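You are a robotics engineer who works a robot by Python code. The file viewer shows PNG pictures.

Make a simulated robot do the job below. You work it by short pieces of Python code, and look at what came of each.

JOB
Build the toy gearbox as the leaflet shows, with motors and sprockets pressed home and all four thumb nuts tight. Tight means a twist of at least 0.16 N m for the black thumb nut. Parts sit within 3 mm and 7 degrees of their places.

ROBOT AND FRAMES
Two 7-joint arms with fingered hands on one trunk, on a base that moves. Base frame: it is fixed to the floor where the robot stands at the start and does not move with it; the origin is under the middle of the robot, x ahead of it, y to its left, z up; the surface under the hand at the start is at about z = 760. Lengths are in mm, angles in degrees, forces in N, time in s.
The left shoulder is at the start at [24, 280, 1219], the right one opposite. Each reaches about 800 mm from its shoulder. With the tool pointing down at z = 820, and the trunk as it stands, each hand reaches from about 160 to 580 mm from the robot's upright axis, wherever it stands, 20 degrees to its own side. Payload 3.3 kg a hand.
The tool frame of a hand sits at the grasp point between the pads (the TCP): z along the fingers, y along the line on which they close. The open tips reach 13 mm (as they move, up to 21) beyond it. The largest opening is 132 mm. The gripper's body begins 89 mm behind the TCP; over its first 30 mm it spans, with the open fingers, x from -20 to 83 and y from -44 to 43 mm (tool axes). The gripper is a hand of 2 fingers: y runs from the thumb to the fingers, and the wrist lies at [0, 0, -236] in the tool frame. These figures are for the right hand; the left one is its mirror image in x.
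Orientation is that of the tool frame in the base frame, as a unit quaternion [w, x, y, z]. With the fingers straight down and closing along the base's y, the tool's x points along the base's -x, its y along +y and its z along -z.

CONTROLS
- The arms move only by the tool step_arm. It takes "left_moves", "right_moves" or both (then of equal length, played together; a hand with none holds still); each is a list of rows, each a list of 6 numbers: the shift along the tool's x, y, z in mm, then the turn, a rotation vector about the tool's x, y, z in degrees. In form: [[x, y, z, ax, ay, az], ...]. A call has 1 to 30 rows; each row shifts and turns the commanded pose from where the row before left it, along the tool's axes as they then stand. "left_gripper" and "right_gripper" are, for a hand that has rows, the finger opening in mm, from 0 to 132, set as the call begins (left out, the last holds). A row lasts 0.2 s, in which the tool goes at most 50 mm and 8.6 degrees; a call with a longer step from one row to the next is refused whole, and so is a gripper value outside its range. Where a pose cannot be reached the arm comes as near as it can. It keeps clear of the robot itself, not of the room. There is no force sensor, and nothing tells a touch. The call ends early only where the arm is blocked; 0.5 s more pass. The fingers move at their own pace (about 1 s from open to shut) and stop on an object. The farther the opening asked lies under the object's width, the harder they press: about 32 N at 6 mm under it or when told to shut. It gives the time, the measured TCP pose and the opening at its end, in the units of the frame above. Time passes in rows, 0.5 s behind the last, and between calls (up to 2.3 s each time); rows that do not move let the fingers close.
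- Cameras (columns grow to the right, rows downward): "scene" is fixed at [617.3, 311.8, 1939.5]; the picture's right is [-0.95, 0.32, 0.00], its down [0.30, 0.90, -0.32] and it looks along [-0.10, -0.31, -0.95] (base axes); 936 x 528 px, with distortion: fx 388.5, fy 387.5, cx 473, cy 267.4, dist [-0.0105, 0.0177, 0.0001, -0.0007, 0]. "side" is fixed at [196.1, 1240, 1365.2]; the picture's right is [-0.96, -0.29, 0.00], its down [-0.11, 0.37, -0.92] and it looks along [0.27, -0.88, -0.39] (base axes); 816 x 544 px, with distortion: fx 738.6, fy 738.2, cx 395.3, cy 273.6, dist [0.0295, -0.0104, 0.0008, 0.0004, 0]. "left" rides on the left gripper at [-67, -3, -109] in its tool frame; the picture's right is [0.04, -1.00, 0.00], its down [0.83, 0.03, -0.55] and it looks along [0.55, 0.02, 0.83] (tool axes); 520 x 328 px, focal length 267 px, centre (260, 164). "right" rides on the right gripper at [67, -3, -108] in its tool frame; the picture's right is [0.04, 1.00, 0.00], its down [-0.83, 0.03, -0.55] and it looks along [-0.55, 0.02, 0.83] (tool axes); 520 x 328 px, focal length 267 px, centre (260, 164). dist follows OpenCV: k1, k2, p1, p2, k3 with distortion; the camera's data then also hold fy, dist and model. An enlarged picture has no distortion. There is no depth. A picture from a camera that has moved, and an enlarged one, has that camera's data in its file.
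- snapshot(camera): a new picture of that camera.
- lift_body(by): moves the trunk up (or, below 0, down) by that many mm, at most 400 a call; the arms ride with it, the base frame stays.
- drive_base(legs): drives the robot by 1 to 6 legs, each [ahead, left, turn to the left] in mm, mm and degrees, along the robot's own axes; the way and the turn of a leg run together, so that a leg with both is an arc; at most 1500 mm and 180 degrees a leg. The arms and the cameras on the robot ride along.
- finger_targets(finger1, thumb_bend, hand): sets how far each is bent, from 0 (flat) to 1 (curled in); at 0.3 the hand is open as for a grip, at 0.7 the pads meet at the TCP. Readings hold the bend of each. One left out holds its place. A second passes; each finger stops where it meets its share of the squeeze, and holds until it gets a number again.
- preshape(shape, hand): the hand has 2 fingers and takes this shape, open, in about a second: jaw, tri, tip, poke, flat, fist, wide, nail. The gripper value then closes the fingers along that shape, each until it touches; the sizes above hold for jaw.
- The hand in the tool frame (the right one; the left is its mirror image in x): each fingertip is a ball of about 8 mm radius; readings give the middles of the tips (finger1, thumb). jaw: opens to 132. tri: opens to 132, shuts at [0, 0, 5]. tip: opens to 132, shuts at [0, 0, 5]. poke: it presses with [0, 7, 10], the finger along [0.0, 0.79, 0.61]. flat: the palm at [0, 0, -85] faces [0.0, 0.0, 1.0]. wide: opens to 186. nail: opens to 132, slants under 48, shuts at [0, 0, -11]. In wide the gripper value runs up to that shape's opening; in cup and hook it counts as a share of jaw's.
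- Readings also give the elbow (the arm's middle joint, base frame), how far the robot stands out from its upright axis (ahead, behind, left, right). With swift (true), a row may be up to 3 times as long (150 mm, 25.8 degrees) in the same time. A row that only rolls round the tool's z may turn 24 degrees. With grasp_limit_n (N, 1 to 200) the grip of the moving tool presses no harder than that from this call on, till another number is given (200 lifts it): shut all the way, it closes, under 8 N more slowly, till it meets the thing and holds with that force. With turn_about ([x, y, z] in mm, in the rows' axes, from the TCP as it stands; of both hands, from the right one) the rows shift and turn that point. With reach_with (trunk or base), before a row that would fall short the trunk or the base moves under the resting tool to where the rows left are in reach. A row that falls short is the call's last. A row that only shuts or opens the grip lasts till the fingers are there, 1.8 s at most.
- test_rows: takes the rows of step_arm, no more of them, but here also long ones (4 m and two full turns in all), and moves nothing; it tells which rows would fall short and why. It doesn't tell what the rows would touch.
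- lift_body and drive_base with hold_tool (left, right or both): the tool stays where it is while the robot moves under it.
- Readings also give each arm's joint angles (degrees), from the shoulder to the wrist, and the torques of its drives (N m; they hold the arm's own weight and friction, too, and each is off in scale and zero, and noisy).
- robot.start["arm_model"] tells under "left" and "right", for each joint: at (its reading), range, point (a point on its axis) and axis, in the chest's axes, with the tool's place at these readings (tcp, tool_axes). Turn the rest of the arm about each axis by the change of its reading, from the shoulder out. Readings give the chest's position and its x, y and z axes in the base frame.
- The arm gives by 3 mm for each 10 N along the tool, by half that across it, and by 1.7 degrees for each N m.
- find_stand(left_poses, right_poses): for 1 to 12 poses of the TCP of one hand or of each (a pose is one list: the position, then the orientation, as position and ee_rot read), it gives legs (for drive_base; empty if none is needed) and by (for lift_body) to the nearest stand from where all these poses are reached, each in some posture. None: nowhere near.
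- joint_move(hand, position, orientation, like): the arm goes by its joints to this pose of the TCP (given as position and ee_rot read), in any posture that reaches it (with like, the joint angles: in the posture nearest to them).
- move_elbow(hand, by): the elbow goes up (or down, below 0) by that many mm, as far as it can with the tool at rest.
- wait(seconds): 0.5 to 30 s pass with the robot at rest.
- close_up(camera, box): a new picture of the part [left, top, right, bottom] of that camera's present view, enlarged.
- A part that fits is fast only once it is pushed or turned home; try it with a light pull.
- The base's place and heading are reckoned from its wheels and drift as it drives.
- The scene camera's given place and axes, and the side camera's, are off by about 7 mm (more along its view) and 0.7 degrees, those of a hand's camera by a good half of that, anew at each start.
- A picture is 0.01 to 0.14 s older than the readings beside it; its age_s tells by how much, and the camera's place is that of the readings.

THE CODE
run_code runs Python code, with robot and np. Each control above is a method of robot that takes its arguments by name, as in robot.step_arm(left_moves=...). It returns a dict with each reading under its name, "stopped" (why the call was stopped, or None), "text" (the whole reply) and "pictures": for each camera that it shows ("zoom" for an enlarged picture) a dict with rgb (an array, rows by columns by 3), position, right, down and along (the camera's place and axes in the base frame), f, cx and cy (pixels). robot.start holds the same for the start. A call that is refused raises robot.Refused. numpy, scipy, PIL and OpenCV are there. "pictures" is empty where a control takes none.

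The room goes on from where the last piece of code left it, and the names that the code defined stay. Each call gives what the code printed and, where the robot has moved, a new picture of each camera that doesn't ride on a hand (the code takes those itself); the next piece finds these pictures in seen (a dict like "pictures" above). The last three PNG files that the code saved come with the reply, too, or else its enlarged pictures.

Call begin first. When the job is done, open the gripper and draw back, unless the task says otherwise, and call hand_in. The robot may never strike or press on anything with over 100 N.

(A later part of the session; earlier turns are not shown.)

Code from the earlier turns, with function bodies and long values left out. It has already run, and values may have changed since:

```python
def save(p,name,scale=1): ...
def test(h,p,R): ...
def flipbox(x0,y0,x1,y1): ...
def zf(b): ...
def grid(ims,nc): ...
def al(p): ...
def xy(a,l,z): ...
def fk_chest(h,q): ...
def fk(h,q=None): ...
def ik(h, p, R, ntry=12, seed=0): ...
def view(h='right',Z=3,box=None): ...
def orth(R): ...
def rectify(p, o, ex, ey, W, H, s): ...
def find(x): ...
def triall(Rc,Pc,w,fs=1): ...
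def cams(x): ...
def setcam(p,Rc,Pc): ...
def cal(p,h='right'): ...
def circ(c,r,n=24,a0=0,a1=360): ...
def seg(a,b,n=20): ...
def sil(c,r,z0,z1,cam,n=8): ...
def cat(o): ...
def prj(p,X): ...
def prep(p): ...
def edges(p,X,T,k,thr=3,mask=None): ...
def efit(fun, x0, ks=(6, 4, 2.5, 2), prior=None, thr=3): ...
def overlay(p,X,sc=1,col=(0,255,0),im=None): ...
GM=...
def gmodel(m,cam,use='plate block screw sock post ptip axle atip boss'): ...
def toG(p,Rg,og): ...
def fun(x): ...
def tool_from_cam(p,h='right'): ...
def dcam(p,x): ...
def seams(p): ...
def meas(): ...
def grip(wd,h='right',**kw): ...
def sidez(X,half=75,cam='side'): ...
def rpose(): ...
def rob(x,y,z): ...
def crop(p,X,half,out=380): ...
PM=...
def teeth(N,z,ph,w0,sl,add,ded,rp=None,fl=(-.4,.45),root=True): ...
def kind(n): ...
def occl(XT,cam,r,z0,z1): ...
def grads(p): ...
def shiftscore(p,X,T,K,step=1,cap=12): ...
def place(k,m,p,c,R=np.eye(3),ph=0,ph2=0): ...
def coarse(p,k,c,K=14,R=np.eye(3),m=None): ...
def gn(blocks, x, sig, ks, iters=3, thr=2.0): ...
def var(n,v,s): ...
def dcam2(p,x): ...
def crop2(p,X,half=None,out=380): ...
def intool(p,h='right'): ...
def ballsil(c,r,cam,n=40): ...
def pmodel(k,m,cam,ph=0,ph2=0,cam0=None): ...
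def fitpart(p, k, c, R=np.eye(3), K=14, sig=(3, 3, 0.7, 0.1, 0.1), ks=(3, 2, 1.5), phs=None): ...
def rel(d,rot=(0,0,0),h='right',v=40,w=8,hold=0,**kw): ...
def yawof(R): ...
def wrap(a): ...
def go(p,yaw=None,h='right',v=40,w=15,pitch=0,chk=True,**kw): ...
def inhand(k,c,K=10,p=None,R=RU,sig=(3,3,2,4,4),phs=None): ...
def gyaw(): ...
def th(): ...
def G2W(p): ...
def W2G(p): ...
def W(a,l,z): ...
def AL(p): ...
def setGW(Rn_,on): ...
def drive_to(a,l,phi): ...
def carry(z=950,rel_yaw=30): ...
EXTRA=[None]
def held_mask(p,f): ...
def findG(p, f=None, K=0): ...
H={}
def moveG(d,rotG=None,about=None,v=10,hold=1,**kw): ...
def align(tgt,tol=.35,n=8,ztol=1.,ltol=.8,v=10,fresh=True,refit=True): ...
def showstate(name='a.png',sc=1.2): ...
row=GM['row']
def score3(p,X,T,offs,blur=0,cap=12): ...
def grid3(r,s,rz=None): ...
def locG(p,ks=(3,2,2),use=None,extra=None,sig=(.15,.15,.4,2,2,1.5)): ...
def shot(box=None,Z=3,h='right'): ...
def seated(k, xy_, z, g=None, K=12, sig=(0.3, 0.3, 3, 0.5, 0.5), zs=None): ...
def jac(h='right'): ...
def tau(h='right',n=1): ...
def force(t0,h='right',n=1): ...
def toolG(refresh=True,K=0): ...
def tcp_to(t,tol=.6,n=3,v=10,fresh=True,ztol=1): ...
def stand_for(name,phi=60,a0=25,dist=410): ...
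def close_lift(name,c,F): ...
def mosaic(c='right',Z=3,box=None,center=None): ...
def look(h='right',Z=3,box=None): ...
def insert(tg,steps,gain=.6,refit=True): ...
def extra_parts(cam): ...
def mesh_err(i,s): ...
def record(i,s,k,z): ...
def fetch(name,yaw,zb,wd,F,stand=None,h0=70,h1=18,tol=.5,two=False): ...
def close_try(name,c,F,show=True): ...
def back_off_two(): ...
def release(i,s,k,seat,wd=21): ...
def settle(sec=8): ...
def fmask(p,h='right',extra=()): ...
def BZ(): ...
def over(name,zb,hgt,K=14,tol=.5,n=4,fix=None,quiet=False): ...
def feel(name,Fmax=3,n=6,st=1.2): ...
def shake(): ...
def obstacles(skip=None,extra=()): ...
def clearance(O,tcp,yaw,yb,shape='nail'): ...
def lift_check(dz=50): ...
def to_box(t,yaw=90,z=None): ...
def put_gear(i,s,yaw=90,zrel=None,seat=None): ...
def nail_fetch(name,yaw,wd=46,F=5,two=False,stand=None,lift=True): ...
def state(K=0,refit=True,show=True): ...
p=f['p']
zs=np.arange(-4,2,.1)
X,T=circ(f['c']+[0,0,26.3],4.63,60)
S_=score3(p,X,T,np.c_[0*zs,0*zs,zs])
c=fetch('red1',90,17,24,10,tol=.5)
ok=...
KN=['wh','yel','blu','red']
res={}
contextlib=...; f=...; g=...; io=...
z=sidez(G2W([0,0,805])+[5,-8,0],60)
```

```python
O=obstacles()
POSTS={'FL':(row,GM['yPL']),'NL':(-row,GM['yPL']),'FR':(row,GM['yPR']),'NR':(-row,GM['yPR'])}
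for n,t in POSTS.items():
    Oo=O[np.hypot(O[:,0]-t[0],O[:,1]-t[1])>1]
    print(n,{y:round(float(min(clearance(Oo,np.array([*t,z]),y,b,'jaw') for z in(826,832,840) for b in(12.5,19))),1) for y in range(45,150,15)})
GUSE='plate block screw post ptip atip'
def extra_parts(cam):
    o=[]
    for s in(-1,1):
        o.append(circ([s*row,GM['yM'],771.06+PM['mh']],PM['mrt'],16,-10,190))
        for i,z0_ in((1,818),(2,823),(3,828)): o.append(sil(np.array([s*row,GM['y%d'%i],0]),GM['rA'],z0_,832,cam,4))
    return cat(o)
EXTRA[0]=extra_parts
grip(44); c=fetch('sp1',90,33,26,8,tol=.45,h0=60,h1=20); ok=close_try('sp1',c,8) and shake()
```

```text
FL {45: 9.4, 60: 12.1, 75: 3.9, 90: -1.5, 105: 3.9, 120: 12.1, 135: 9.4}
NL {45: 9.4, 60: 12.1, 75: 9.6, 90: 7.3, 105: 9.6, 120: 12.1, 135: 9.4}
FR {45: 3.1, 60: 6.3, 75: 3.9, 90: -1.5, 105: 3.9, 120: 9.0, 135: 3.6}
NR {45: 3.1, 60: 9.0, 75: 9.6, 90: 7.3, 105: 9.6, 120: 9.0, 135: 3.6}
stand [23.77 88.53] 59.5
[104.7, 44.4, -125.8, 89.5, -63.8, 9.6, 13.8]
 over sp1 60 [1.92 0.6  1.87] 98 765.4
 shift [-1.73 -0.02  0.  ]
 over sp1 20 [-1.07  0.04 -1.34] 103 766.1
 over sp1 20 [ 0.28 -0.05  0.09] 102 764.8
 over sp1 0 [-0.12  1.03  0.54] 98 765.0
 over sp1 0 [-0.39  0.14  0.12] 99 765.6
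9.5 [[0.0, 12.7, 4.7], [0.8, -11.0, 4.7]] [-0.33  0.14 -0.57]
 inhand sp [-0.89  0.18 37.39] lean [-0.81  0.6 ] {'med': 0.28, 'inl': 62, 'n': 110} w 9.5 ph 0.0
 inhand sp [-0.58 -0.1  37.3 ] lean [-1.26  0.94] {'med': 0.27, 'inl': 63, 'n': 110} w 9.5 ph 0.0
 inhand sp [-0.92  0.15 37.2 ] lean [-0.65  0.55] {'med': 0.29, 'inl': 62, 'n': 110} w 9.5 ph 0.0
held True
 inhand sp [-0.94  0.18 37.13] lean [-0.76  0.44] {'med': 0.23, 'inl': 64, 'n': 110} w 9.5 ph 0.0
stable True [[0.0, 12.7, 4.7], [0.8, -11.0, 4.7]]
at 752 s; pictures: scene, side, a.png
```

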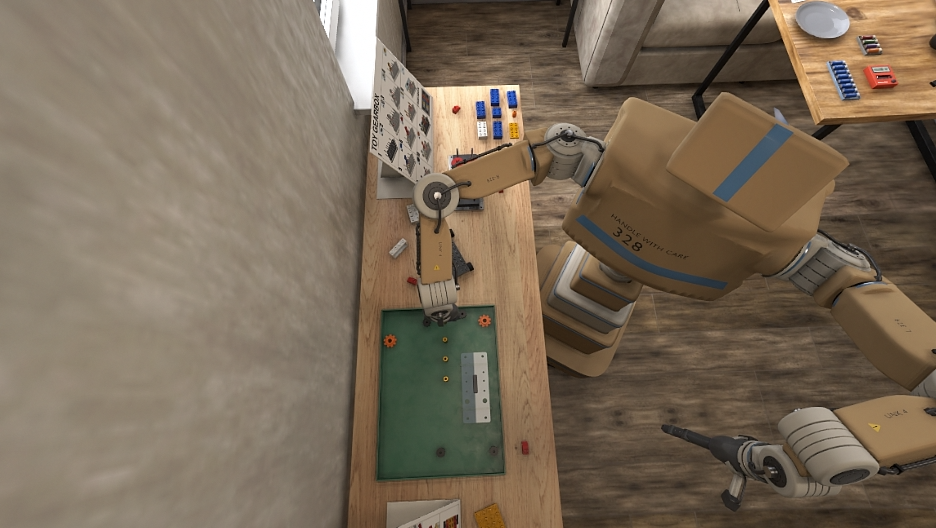

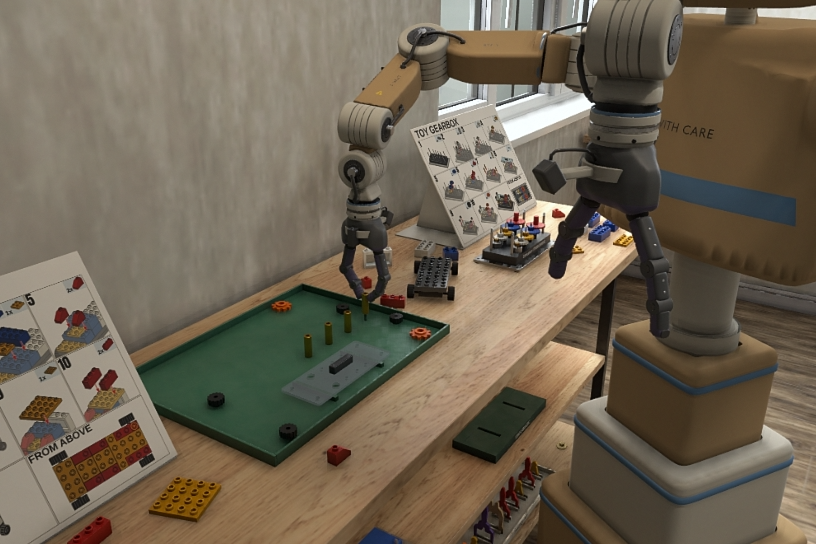

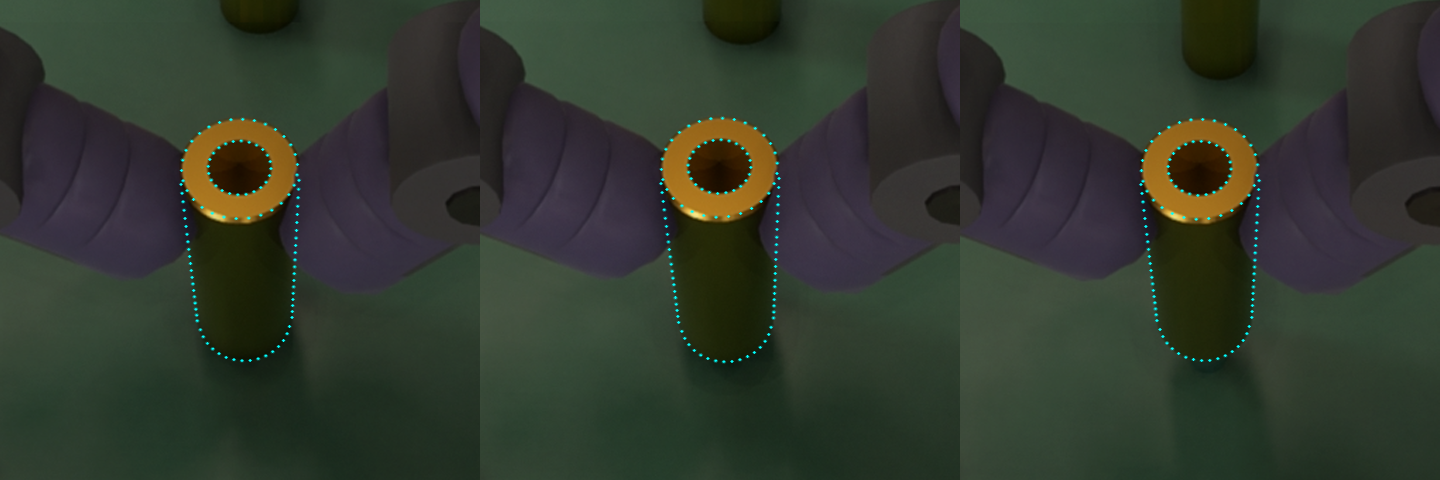

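```python
def put_sleeve(n,yaw,zrel=789.6):
    tg=np.array(POSTS[n]); ztip=GM['zP']
    go(G2W([*tg,ztip+25+H['f']['c'][2]]),gyaw()+yaw); state()
    align([*tg,ztip+10],tol=1.5,ztol=2,fresh=False,ltol=1.2,n=2)
    align([*tg,ztip+2],tol=.45,ztol=1,fresh=False,ltol=1.5); showstate('b.png',.7)
    t0=tau(); ok=insert(tg,(H['c'][2]-ztip+2,3.5)); print(force(t0))
    if abs(H['f']['lean'][0] if 'lean' in H['f'] else 0)>4 or np.hypot(*(H['c'][:2]-tg))>1.2: ok=False
    while ok and H['c'][2]>zrel+1.2:
        z=H['c'][2]; dz=z-zrel; dz=dz/np.ceil(dz/(8 if z>815 else 10))
        e=tg-(H['c']+H['ax']*min(ztip-z,39))[:2]; moveG([e[0]*.6,e[1]*.6,-dz],v=3); state(); Fv=force(t0)
        if Fv[2]>4.5 or z-H['c'][2]<dz*.5: print('held up',Fv); ok=False
    if not ok: showstate()
    return ok
def rel_sleeve(n,wd=22):
    grip(wd); rel([0,0,-12],v=6); rel([0,0,-36],v=12); g=findG(shot()); H['g']=g
    f=seated('sp',POSTS[n],788.4,g=g,zs=np.arange(-3,8,.2),sig=(.15,.15,3,.3,.3)); save(crop2(f['p'],f['X'],half=200,out=500),'a.png'); return f
lift_check(50); to_box(POSTS['FL'],60); ok=put_sleeve('FL',60)
if ok: f=rel_sleeve('FL')
```

```text
inhand sp [-0.96  0.19 37.2 ] lean [-0.85  0.43] {'med': 0.22, 'inl': 64, 'n': 110} w 9.5 ph 0.0
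stand [  26.62 -112.94] 16.3
 G search [-1.83 -1.87  0.  ] 0.3 281
 13.8 24.5 888.3 lean -0.4 1.7 hand -1.1 -0.0 37.1 fit 66/211
 27.0 84.2 866.4 lean -0.6 1.3 hand -1.1 -0.1 37.0 fit 71/213
 26.1 84.2 849.9 lean -0.1 0.3 hand -1.1 -0.1 37.0 fit 65/191
 25.0 83.9 843.0 lean -0.1 0.3 hand -1.1 -0.1 37.0 fit 64/188
 25.5 84.7 842.7 lean -0.1 0.2 hand -1.1 -0.1 36.9 fit 64/187
 24.8 83.4 837.9 lean -0.2 0.3 hand -1.0 -0.1 36.9 fit 66/188
 25.2 84.2 834.0 lean -0.1 0.3 hand -1.0 -0.1 36.9 fit 64/183
[ 0.1  -0.27 -0.23]
 24.9 83.9 826.8 lean 1.0 2.0 hand 0.2 -0.0 36.9 fit 48/172
 24.4 83.3 818.5 lean 0.7 3.1 hand 0.7 -0.6 36.9 fit 68/159
 24.7 83.5 812.1 lean 0.7 1.9 hand 0.1 -0.2 36.8 fit 66/146
 24.6 84.4 804.3 lean 0.1 0.3 hand -0.8 -0.2 36.8 fit 60/139
 25.2 84.4 797.2 lean -0.0 0.1 hand -0.7 -0.1 36.8 fit 47/134
 24.8 84.5 790.0 lean 0.5 -0.1 hand -0.7 0.1 36.7 fit 40/133
 seated sp [ 24.85  84.49 790.3 ] tilt [0.15 0.18] ph 0.0 0.0 {'med': 0.36, 'inl': 71, 'n': 110} G 194
at 773 s; pictures: scene, side, b.png, a.png
```

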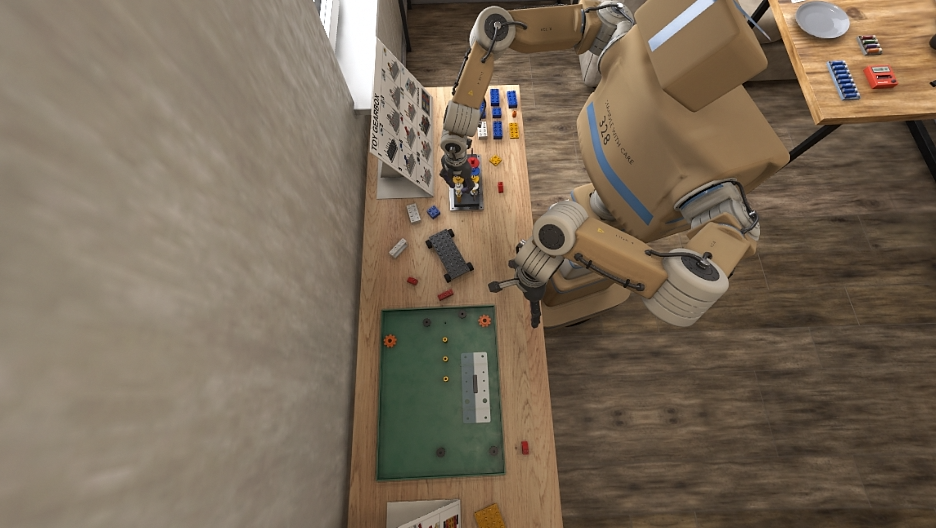

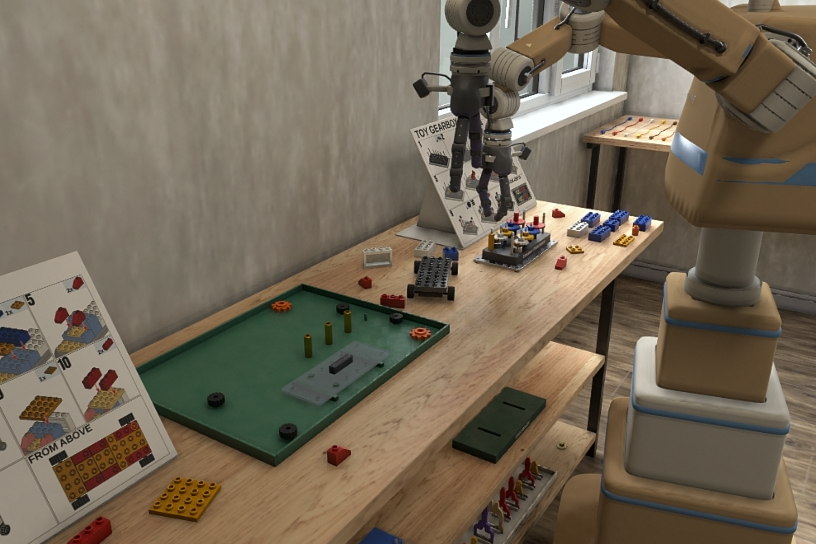

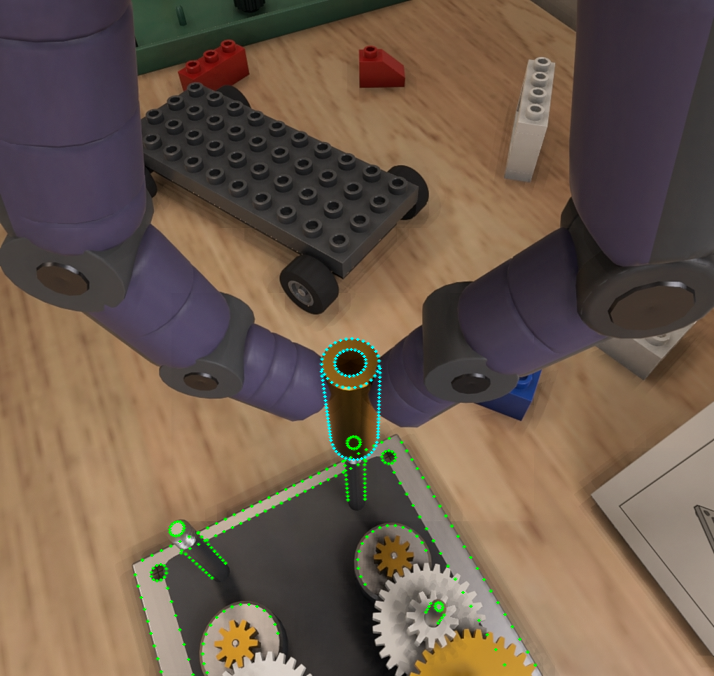

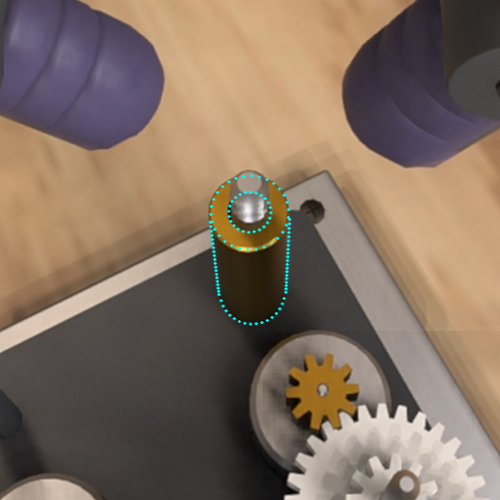

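```python
def do_sleeve(name,n,yaw):
    grip(44); c=fetch(name,90,33,26,8,tol=.45,h0=60,h1=20); ok=close_try(name,c,8)
    if not ok: return False
    lift_check(50); to_box(POSTS[n],yaw); ok=put_sleeve(n,yaw)
    if ok: rel_sleeve(n)
    return ok
ok=do_sleeve('sp2','NL',105); print(ok)
save(sidez(G2W([0,40,805])+[5,-8,0],60),'b.png')
```

```text
go err [-1.39 -4.36 -0.7 ] 0.4594612001825789 [113.6, 40.2, -117.0, 104.8, -73.7, 13.5, 32.7]
stand [ 30.08 142.04] 60.9
[102.7, 46.7, -123.7, 91.1, -64.8, 7.3, 14.1]
 over sp2 60 [-2.3  -1.35 -0.16] 99 765.2
 shift [1.44 0.34 0.  ]
 over sp2 20 [ 0.01  1.18 -0.14] 100 765.8
 over sp2 0 [-0.02 -1.2   0.15] 100 765.3
 over sp2 0 [-0.18 -0.06  0.23] 100 764.6
8.4 [[-0.1, 13.0, 4.6], [0.3, -11.4, 4.7]] [ 0.65 -0.25  0.3 ]
 inhand sp [-0.12  0.15 37.84] lean [-1.92  0.83] {'med': 0.31, 'inl': 64, 'n': 110} w 8.4 ph 0.0
 inhand sp [-0.11  0.27 37.58] lean [-1.77  0.66] {'med': 0.31, 'inl': 69, 'n': 110} w 8.4 ph 0.0
 inhand sp [-0.61  0.31 37.59] lean [-0.99  0.6 ] {'med': 0.28, 'inl': 69, 'n': 110} w 8.4 ph 0.0
held True
 inhand sp [-0.59  0.31 37.44] lean [-0.97  0.57] {'med': 0.24, 'inl': 68, 'n': 110} w 8.4 ph 0.0
stand [  17.94 -114.74] 16.8
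 G search [0.13 3.14 0.  ] 0.3 220
 -14.5 17.9 888.6 lean -1.1 1.1 hand -0.8 0.2 37.4 fit 66/178
 -24.7 86.2 864.4 lean -0.9 1.3 hand -0.7 0.2 37.3 fit 70/211
 -25.3 83.4 850.6 lean -0.4 -0.2 hand -0.5 0.5 37.3 fit 40/186
 -25.3 84.0 841.3 lean -0.4 0.2 hand -0.2 0.6 37.2 fit 39/161
 -24.8 83.5 842.5 lean -0.8 0.4 hand -0.0 0.4 37.2 fit 40/174
 -25.7 84.9 843.0 lean -0.6 -0.6 hand -0.6 0.3 37.2 fit 37/162
 -25.6 84.8 842.7 lean -0.6 -0.5 hand -0.6 0.3 37.2 fit 37/179
 -24.5 85.0 842.7 lean -2.2 -0.9 hand -0.6 -0.8 37.1 fit 58/179
 -23.7 84.6 843.0 lean -0.0 0.1 hand -0.6 -0.8 37.1 fit 59/182
 -25.4 84.7 842.3 lean -0.0 0.1 hand -0.6 -0.8 37.1 fit 59/181
 -25.5 83.5 838.0 lean 0.5 1.1 hand -0.1 -0.8 37.1 fit 66/166
 -25.5 84.0 835.0 lean 1.3 1.2 hand -0.1 -0.4 37.1 fit 65/153
[-0.23 -0.53  1.1 ]
 -25.4 84.0 826.7 lean 1.5 1.6 hand 0.1 -0.2 37.1 fit 64/147
 -25.1 83.1 819.4 lean -0.4 3.2 hand 1.3 -1.0 37.0 fit 66/149
 -25.3 83.2 812.9 lean 0.6 2.8 hand 1.1 -0.5 37.0 fit 66/129
 -25.6 83.6 804.8 lean 0.9 1.5 hand 0.5 -0.5 36.9 fit 66/125
 -25.4 84.0 797.2 lean 0.7 0.7 hand 0.0 -0.8 36.9 fit 56/110
 -25.4 84.3 789.7 lean 0.7 0.7 hand -0.4 -0.6 36.8 fit 52/115
 seated sp [-24.91  84.57 790.08] tilt [ 0.17 -0.18] ph 0.0 0.0 {'med': 0.24, 'inl': 84, 'n': 110} G 187
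True
at 816 s; pictures: scene, side, a.png, b.png
```

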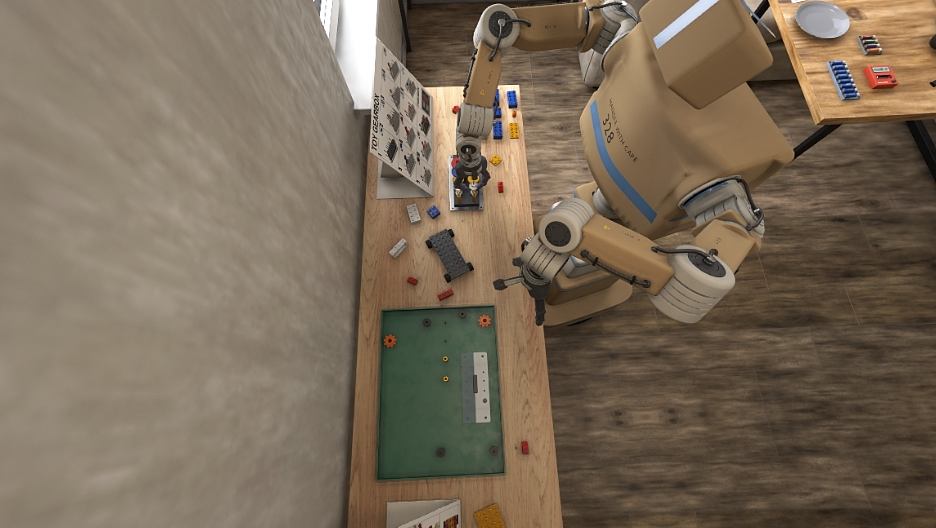

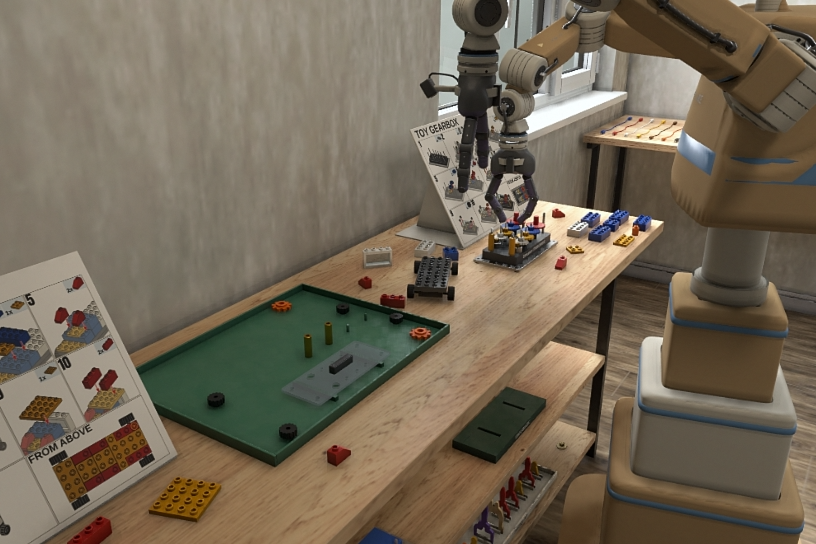

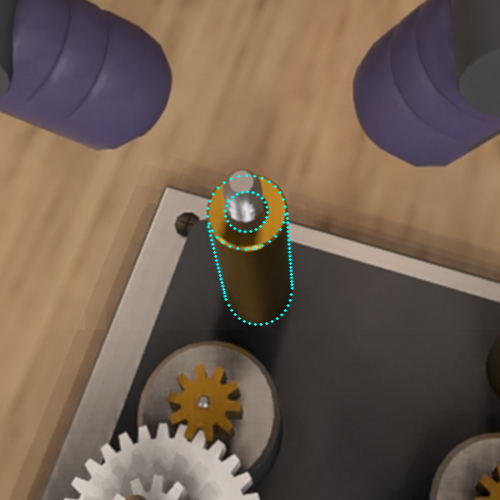

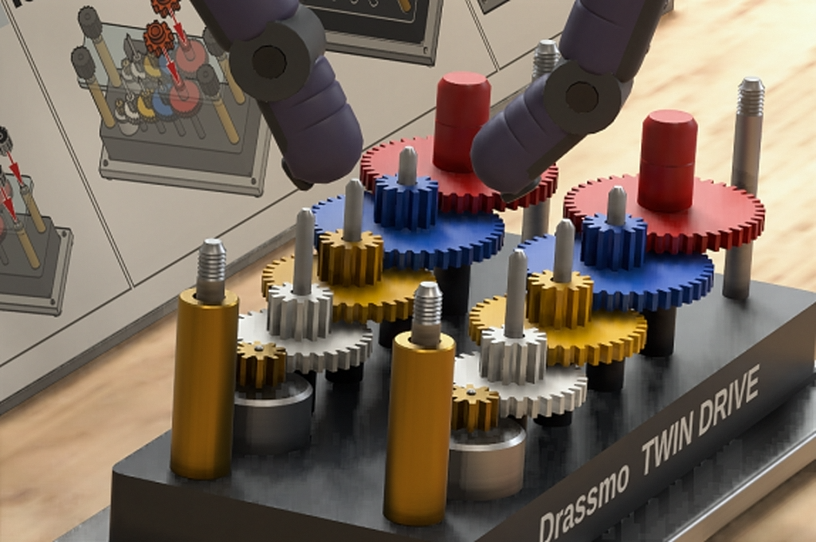

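```python
def quiet(fn,*a,keep=6,**k):
    buf=io.StringIO()
    try:
        with contextlib.redirect_stdout(buf): return fn(*a,**k)
    finally:
        L=buf.getvalue().splitlines(); print('\n'.join([l for l in L[:-keep] if any(w in l for w in('STOP','WEAK','held up','not al','G search'))]+L[-keep:]))
ok=quiet(do_sleeve,'sp3','FR',118,keep=12); print(ok)
```

```text
stand [ 26.49 199.15] 59.9
[104.4, 45.4, -124.3, 90.8, -65.1, 8.8, 14.2]
 over sp3 60 [ 0.71 -0.73  1.31] 96 765.0
 shift [2.5 0.9 0. ]
 over sp3 20 [-0.3  -0.55 -0.56] 101 765.6
 over sp3 0 [-0.93  0.02 -0.31] 95 765.3
 over sp3 0 [-0.09  0.21 -0.26] 91 764.4
10.1 [[0.1, 12.3, 5.0], [-0.3, -11.5, 4.1]] [-0.23  0.1   0.67]
 inhand sp [-0.36 -0.92 37.26] lean [-1.24  0.8 ] {'med': 0.28, 'inl': 63, 'n': 110} w 10.1 ph 0.0
 inhand sp [ 0.21 -1.15 37.13] lean [-1.98  0.82] {'med': 0.27, 'inl': 73, 'n': 110} w 9.4 ph 0.0
 inhand sp [-0.87 -1.18 37.38] lean [-0.38  0.91] {'med': 0.25, 'inl': 75, 'n': 110} w 9.4 ph 0.0
held False
False
at 834 s; pictures: scene, side, a.png
```

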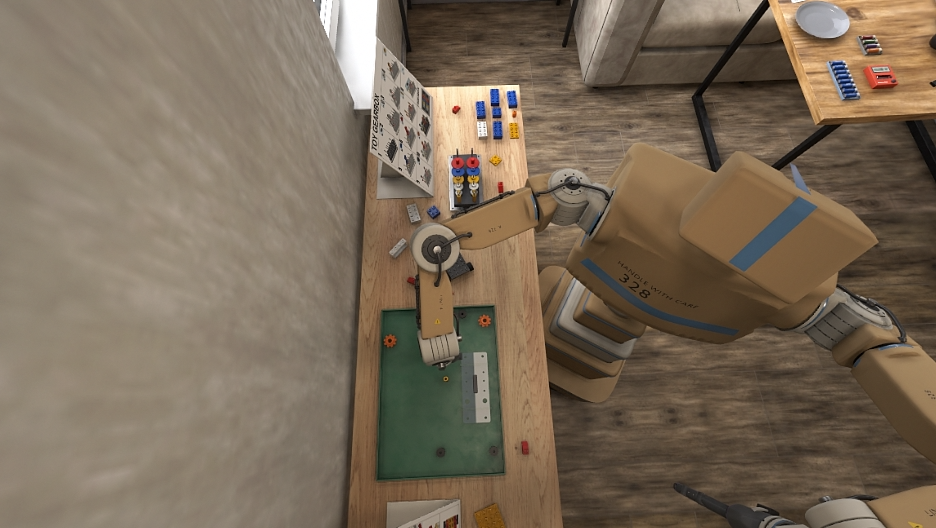

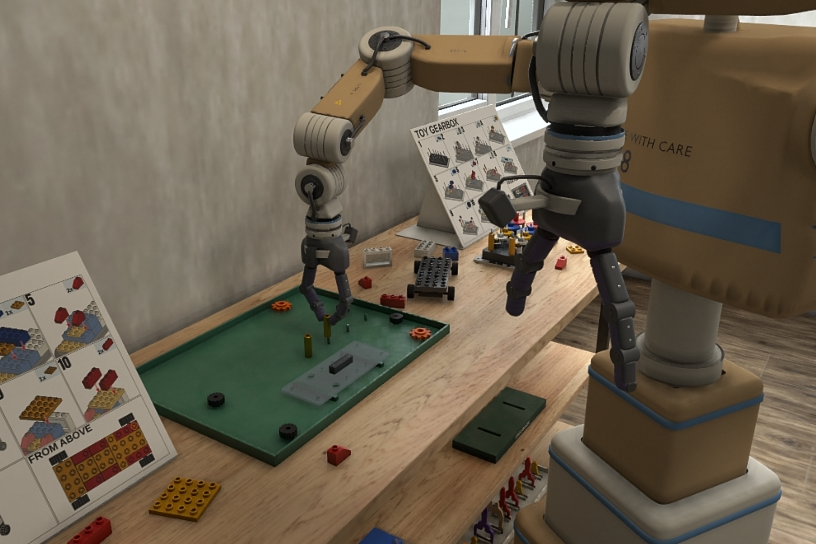

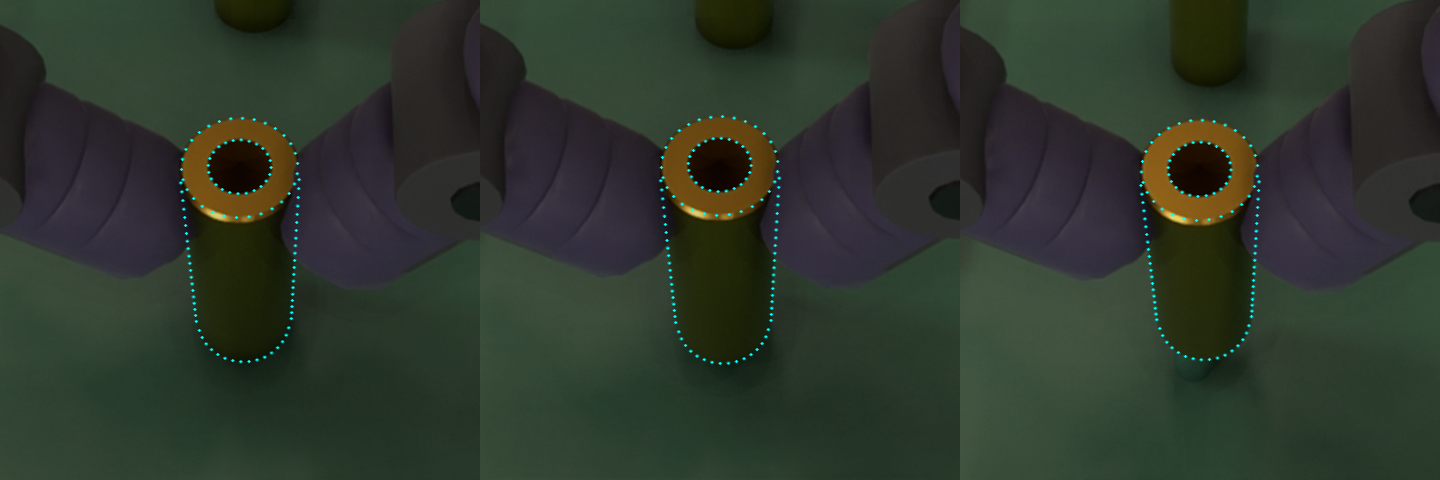

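```python
def rest_sleeve(n,yaw):
    lift_check(50); to_box(POSTS[n],yaw); ok=put_sleeve(n,yaw)
    if ok: rel_sleeve(n)
    return ok
ok=quiet(rest_sleeve,'FR',118,keep=16); print(ok)
```

```text
G search [-3.91 -4.75  0.  ] -0.30000000000000004 225
 25.1 -84.0 842.6 lean 0.1 -0.1 hand -0.8 -1.4 36.7 fit 57/206
 25.5 -84.9 843.2 lean 0.1 -0.1 hand -0.7 -1.4 36.7 fit 57/203
 24.6 -85.1 842.3 lean 0.1 -0.2 hand -0.7 -1.4 36.6 fit 57/203
 25.0 -84.1 841.7 lean 0.2 -0.2 hand -0.7 -1.5 36.6 fit 56/204
 24.8 -84.9 843.5 lean 0.2 -0.2 hand -0.7 -1.4 36.5 fit 59/201
  not aligned [ 0.4   0.32 -1.23]
 25.1 -85.2 838.3 lean -0.8 1.2 hand 0.3 -1.5 36.5 fit 58/193
 25.1 -85.4 834.0 lean -1.2 0.9 hand 0.2 -1.8 36.4 fit 55/201
[ 0.2  -0.44  1.07]
 25.8 -85.3 826.4 lean -0.8 2.1 hand 0.9 -1.4 36.4 fit 60/195
 26.1 -86.1 818.7 lean -2.0 3.3 hand 1.8 -1.6 36.4 fit 63/187
 26.0 -86.0 812.9 lean -0.8 2.8 hand 1.4 -0.9 36.4 fit 65/175
 26.2 -86.3 806.0 lean -1.2 1.8 hand 1.1 -1.6 36.4 fit 45/119
 25.2 -84.9 796.7 lean -0.7 1.8 hand -0.0 -1.5 36.4 fit 40/162
 25.3 -84.8 790.4 lean -0.1 0.0 hand -0.2 -1.5 36.4 fit 47/131
 seated sp [ 25.23 -84.5  789.94] tilt [-0.18 -0.19] ph 0.0 0.0 {'med': 0.39, 'inl': 77, 'n': 110} G 242
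True
at 861 s; pictures: scene, side, b.png, a.png
```

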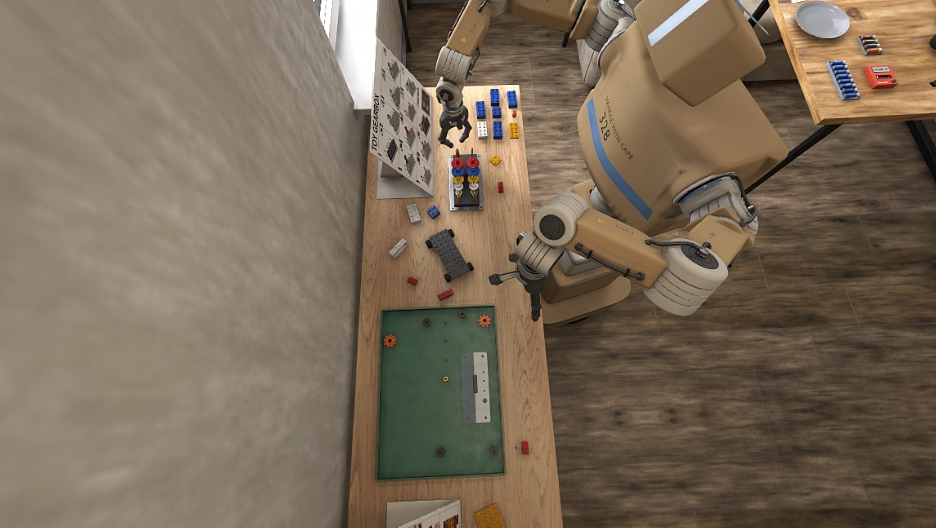

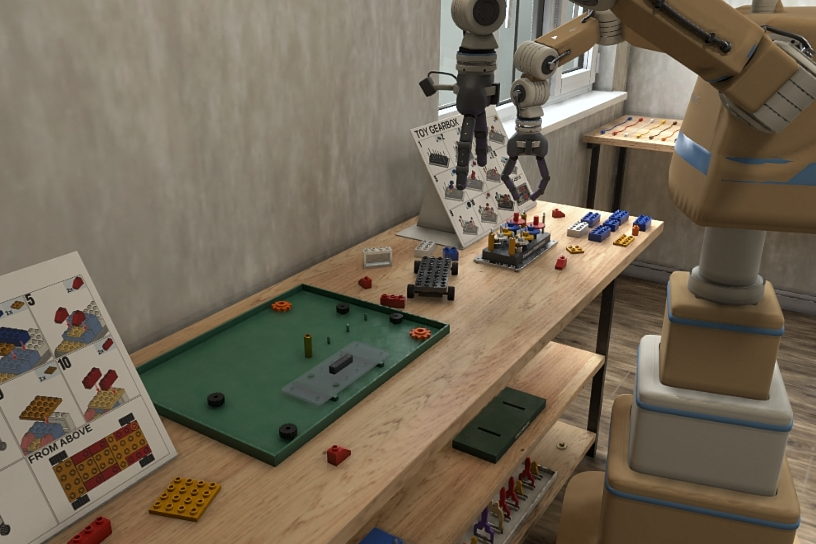

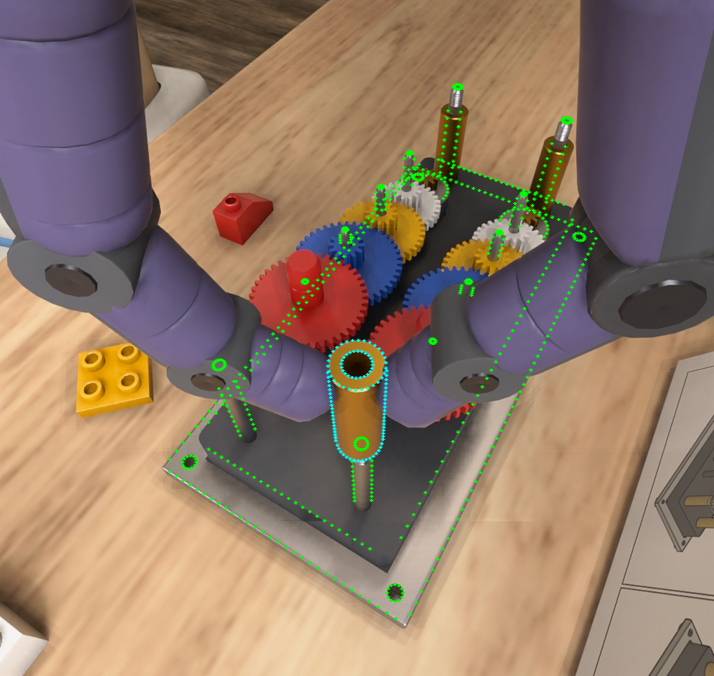

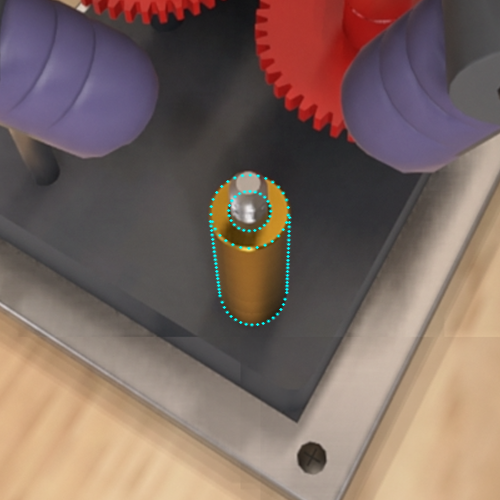

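```python
def do_sleeve(name,n,yaw):
    grip(44); c=fetch(name,90,33,26,8,tol=.45,h0=60,h1=20); close_try(name,c,8)
    if H['f']['info']['inl']<45 or abs(H['f']['c'][2]-37.5)>2: return False
    return rest_sleeve(n,yaw)
ok=quiet(do_sleeve,'sp4','NR',105,keep=12); print(ok)
save(sidez(G2W([0,0,805])+[5,-8,0],65),'b.png')
```

```text
G search [8.95 4.8  0.  ] 0.30000000000000004 195
 -18.9 -26.1 889.3 lean -2.6 -0.2 hand -0.6 -1.1 37.9 fit 63/137
 -23.1 -85.6 864.7 lean -2.7 -0.4 hand -0.4 -1.3 38.0 fit 62/223
 -24.3 -84.0 850.9 lean -0.1 0.0 hand -0.6 -1.3 38.0 fit 66/204
 -24.9 -84.9 842.0 lean -0.2 0.1 hand -0.6 -1.3 38.1 fit 63/183
 -25.4 -85.1 837.9 lean -0.7 0.7 hand -0.2 -1.6 38.2 fit 65/196
 -25.4 -85.2 834.6 lean 0.4 0.6 hand -0.4 -1.1 38.2 fit 68/194
[-0.9  -0.69  2.88]
 -24.4 -84.9 827.7 lean 0.7 0.8 hand -0.3 -0.9 38.2 fit 67/183
 -24.8 -85.7 819.6 lean -1.0 3.7 hand 1.6 -1.4 38.2 fit 71/163
 -24.7 -86.0 813.1 lean -1.1 2.9 hand 1.3 -1.7 38.1 fit 70/160
held up [-1.01 -2.12  4.96]
False
at 899 s; pictures: scene, side, a.png, b.png
```

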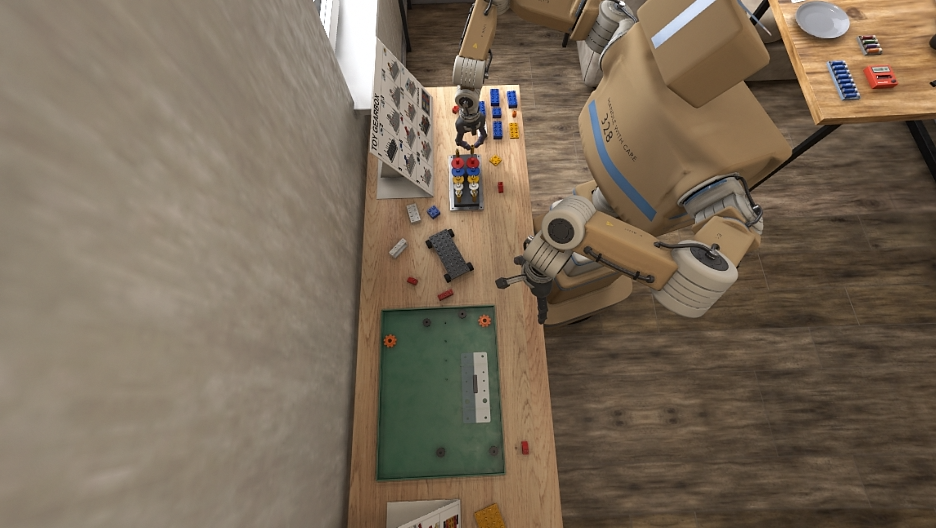

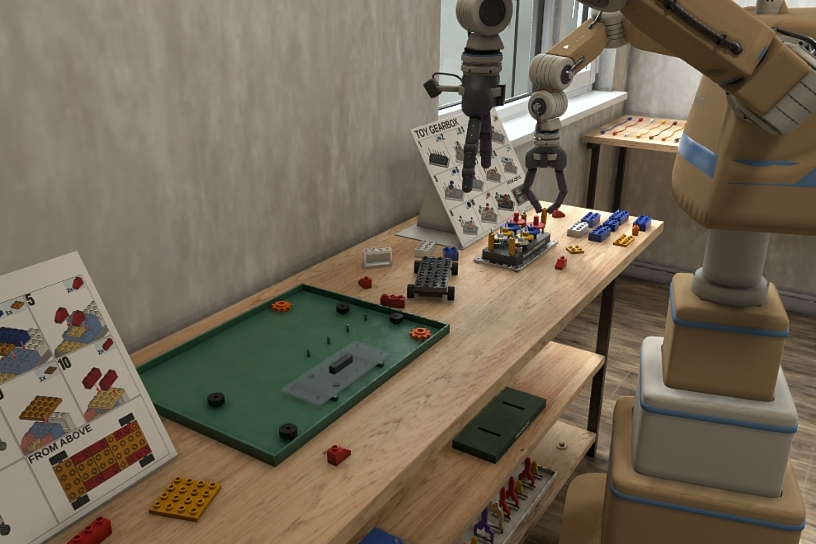

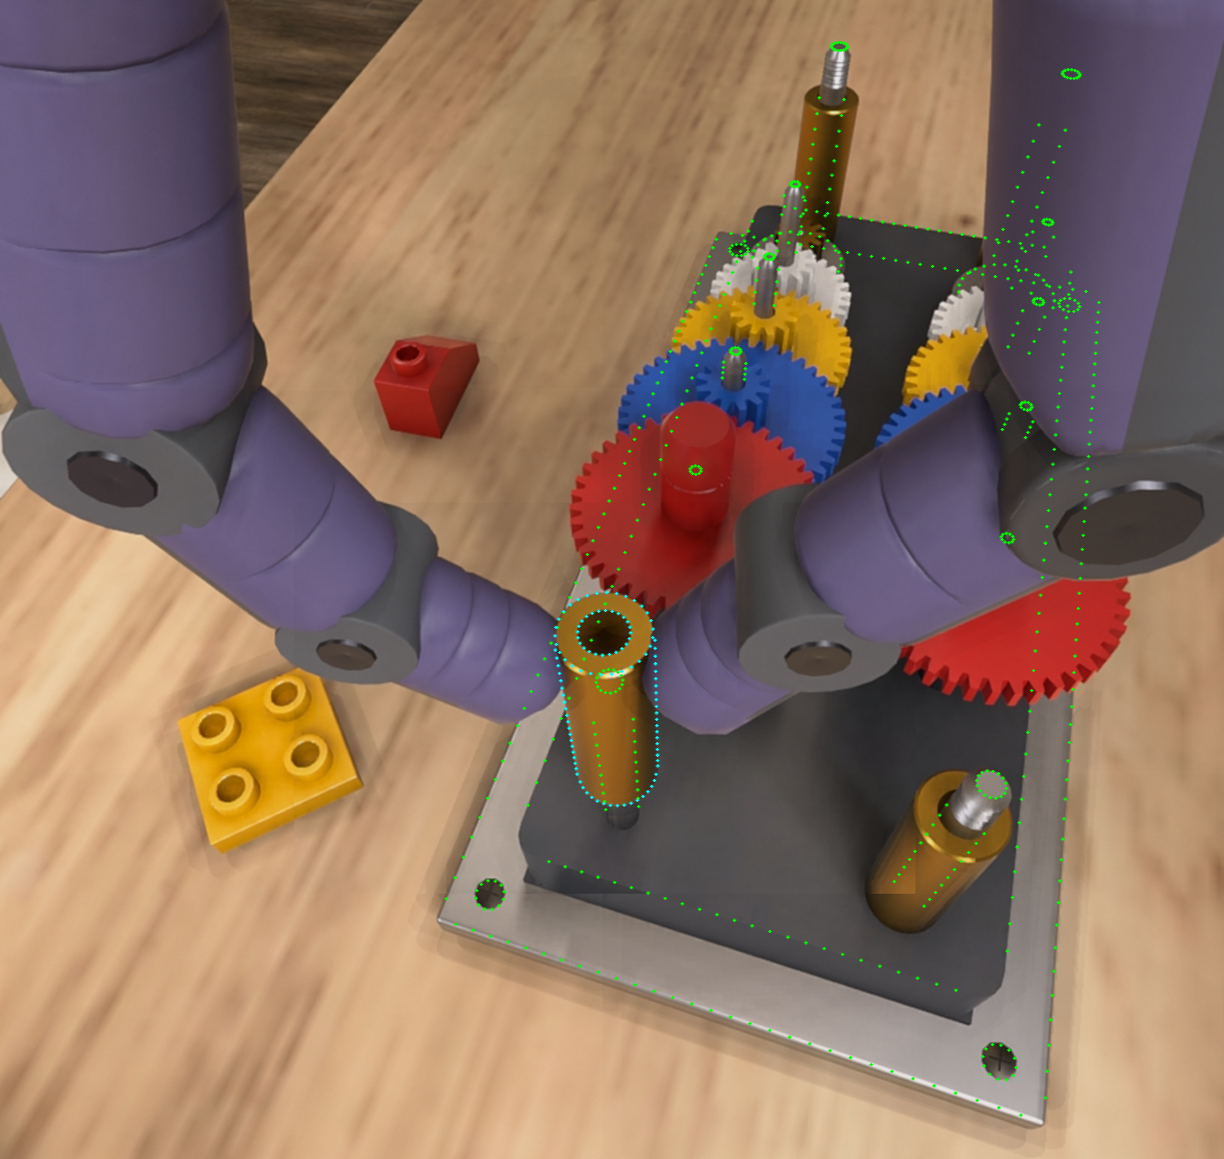

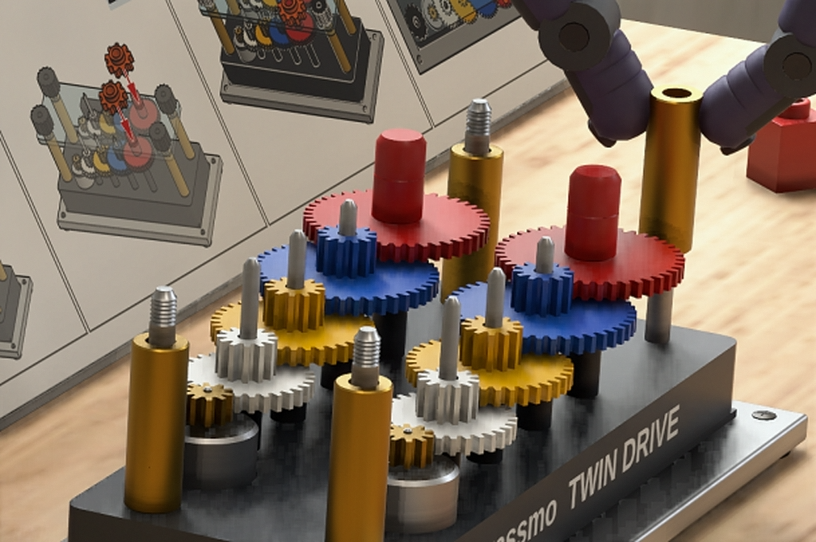

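```python
tg=np.array(POSTS['NR']); t0=tau(n=3); ok=True
while ok and H['c'][2]>790.8:
    z=H['c'][2]; dz=z-789.6; dz/=np.ceil(dz/6); e=tg-(H['c']+H['ax']*33)[:2]; moveG([e[0]*.6,e[1]*.6,-dz],v=3); state(); Fv=force(t0); print(Fv)
    ok=Fv[2]<5 and z-H['c'][2]>dz*.5
if ok: rel_sleeve('NR')
save(sidez(G2W([0,0,805])+[5,-8,0],65),'b.png')
```

```text
-24.6 -85.5 806.2 lean -0.8 2.3 hand 0.8 -1.5 38.0 fit 67/162
[-0.05  1.06 -1.22]
 -25.2 -85.8 800.3 lean -0.2 1.8 hand 0.5 -1.7 38.1 fit 55/156
[ 0.49  0.97 -1.6 ]
 -25.1 -84.6 795.6 lean 0.1 0.2 hand -0.6 -1.7 38.1 fit 59/167
[ 0.49  0.92 -0.22]
 -25.6 -84.6 789.6 lean 0.2 0.4 hand -0.5 -1.8 38.1 fit 48/157
[0.85 0.15 0.07]
 seated sp [-25.45 -84.65 790.27] tilt [ 0.14 -0.05] ph 0.0 0.0 {'med': 0.28, 'inl': 79, 'n': 110} G 220
at 907 s; pictures: scene, side, a.png, b.png
```

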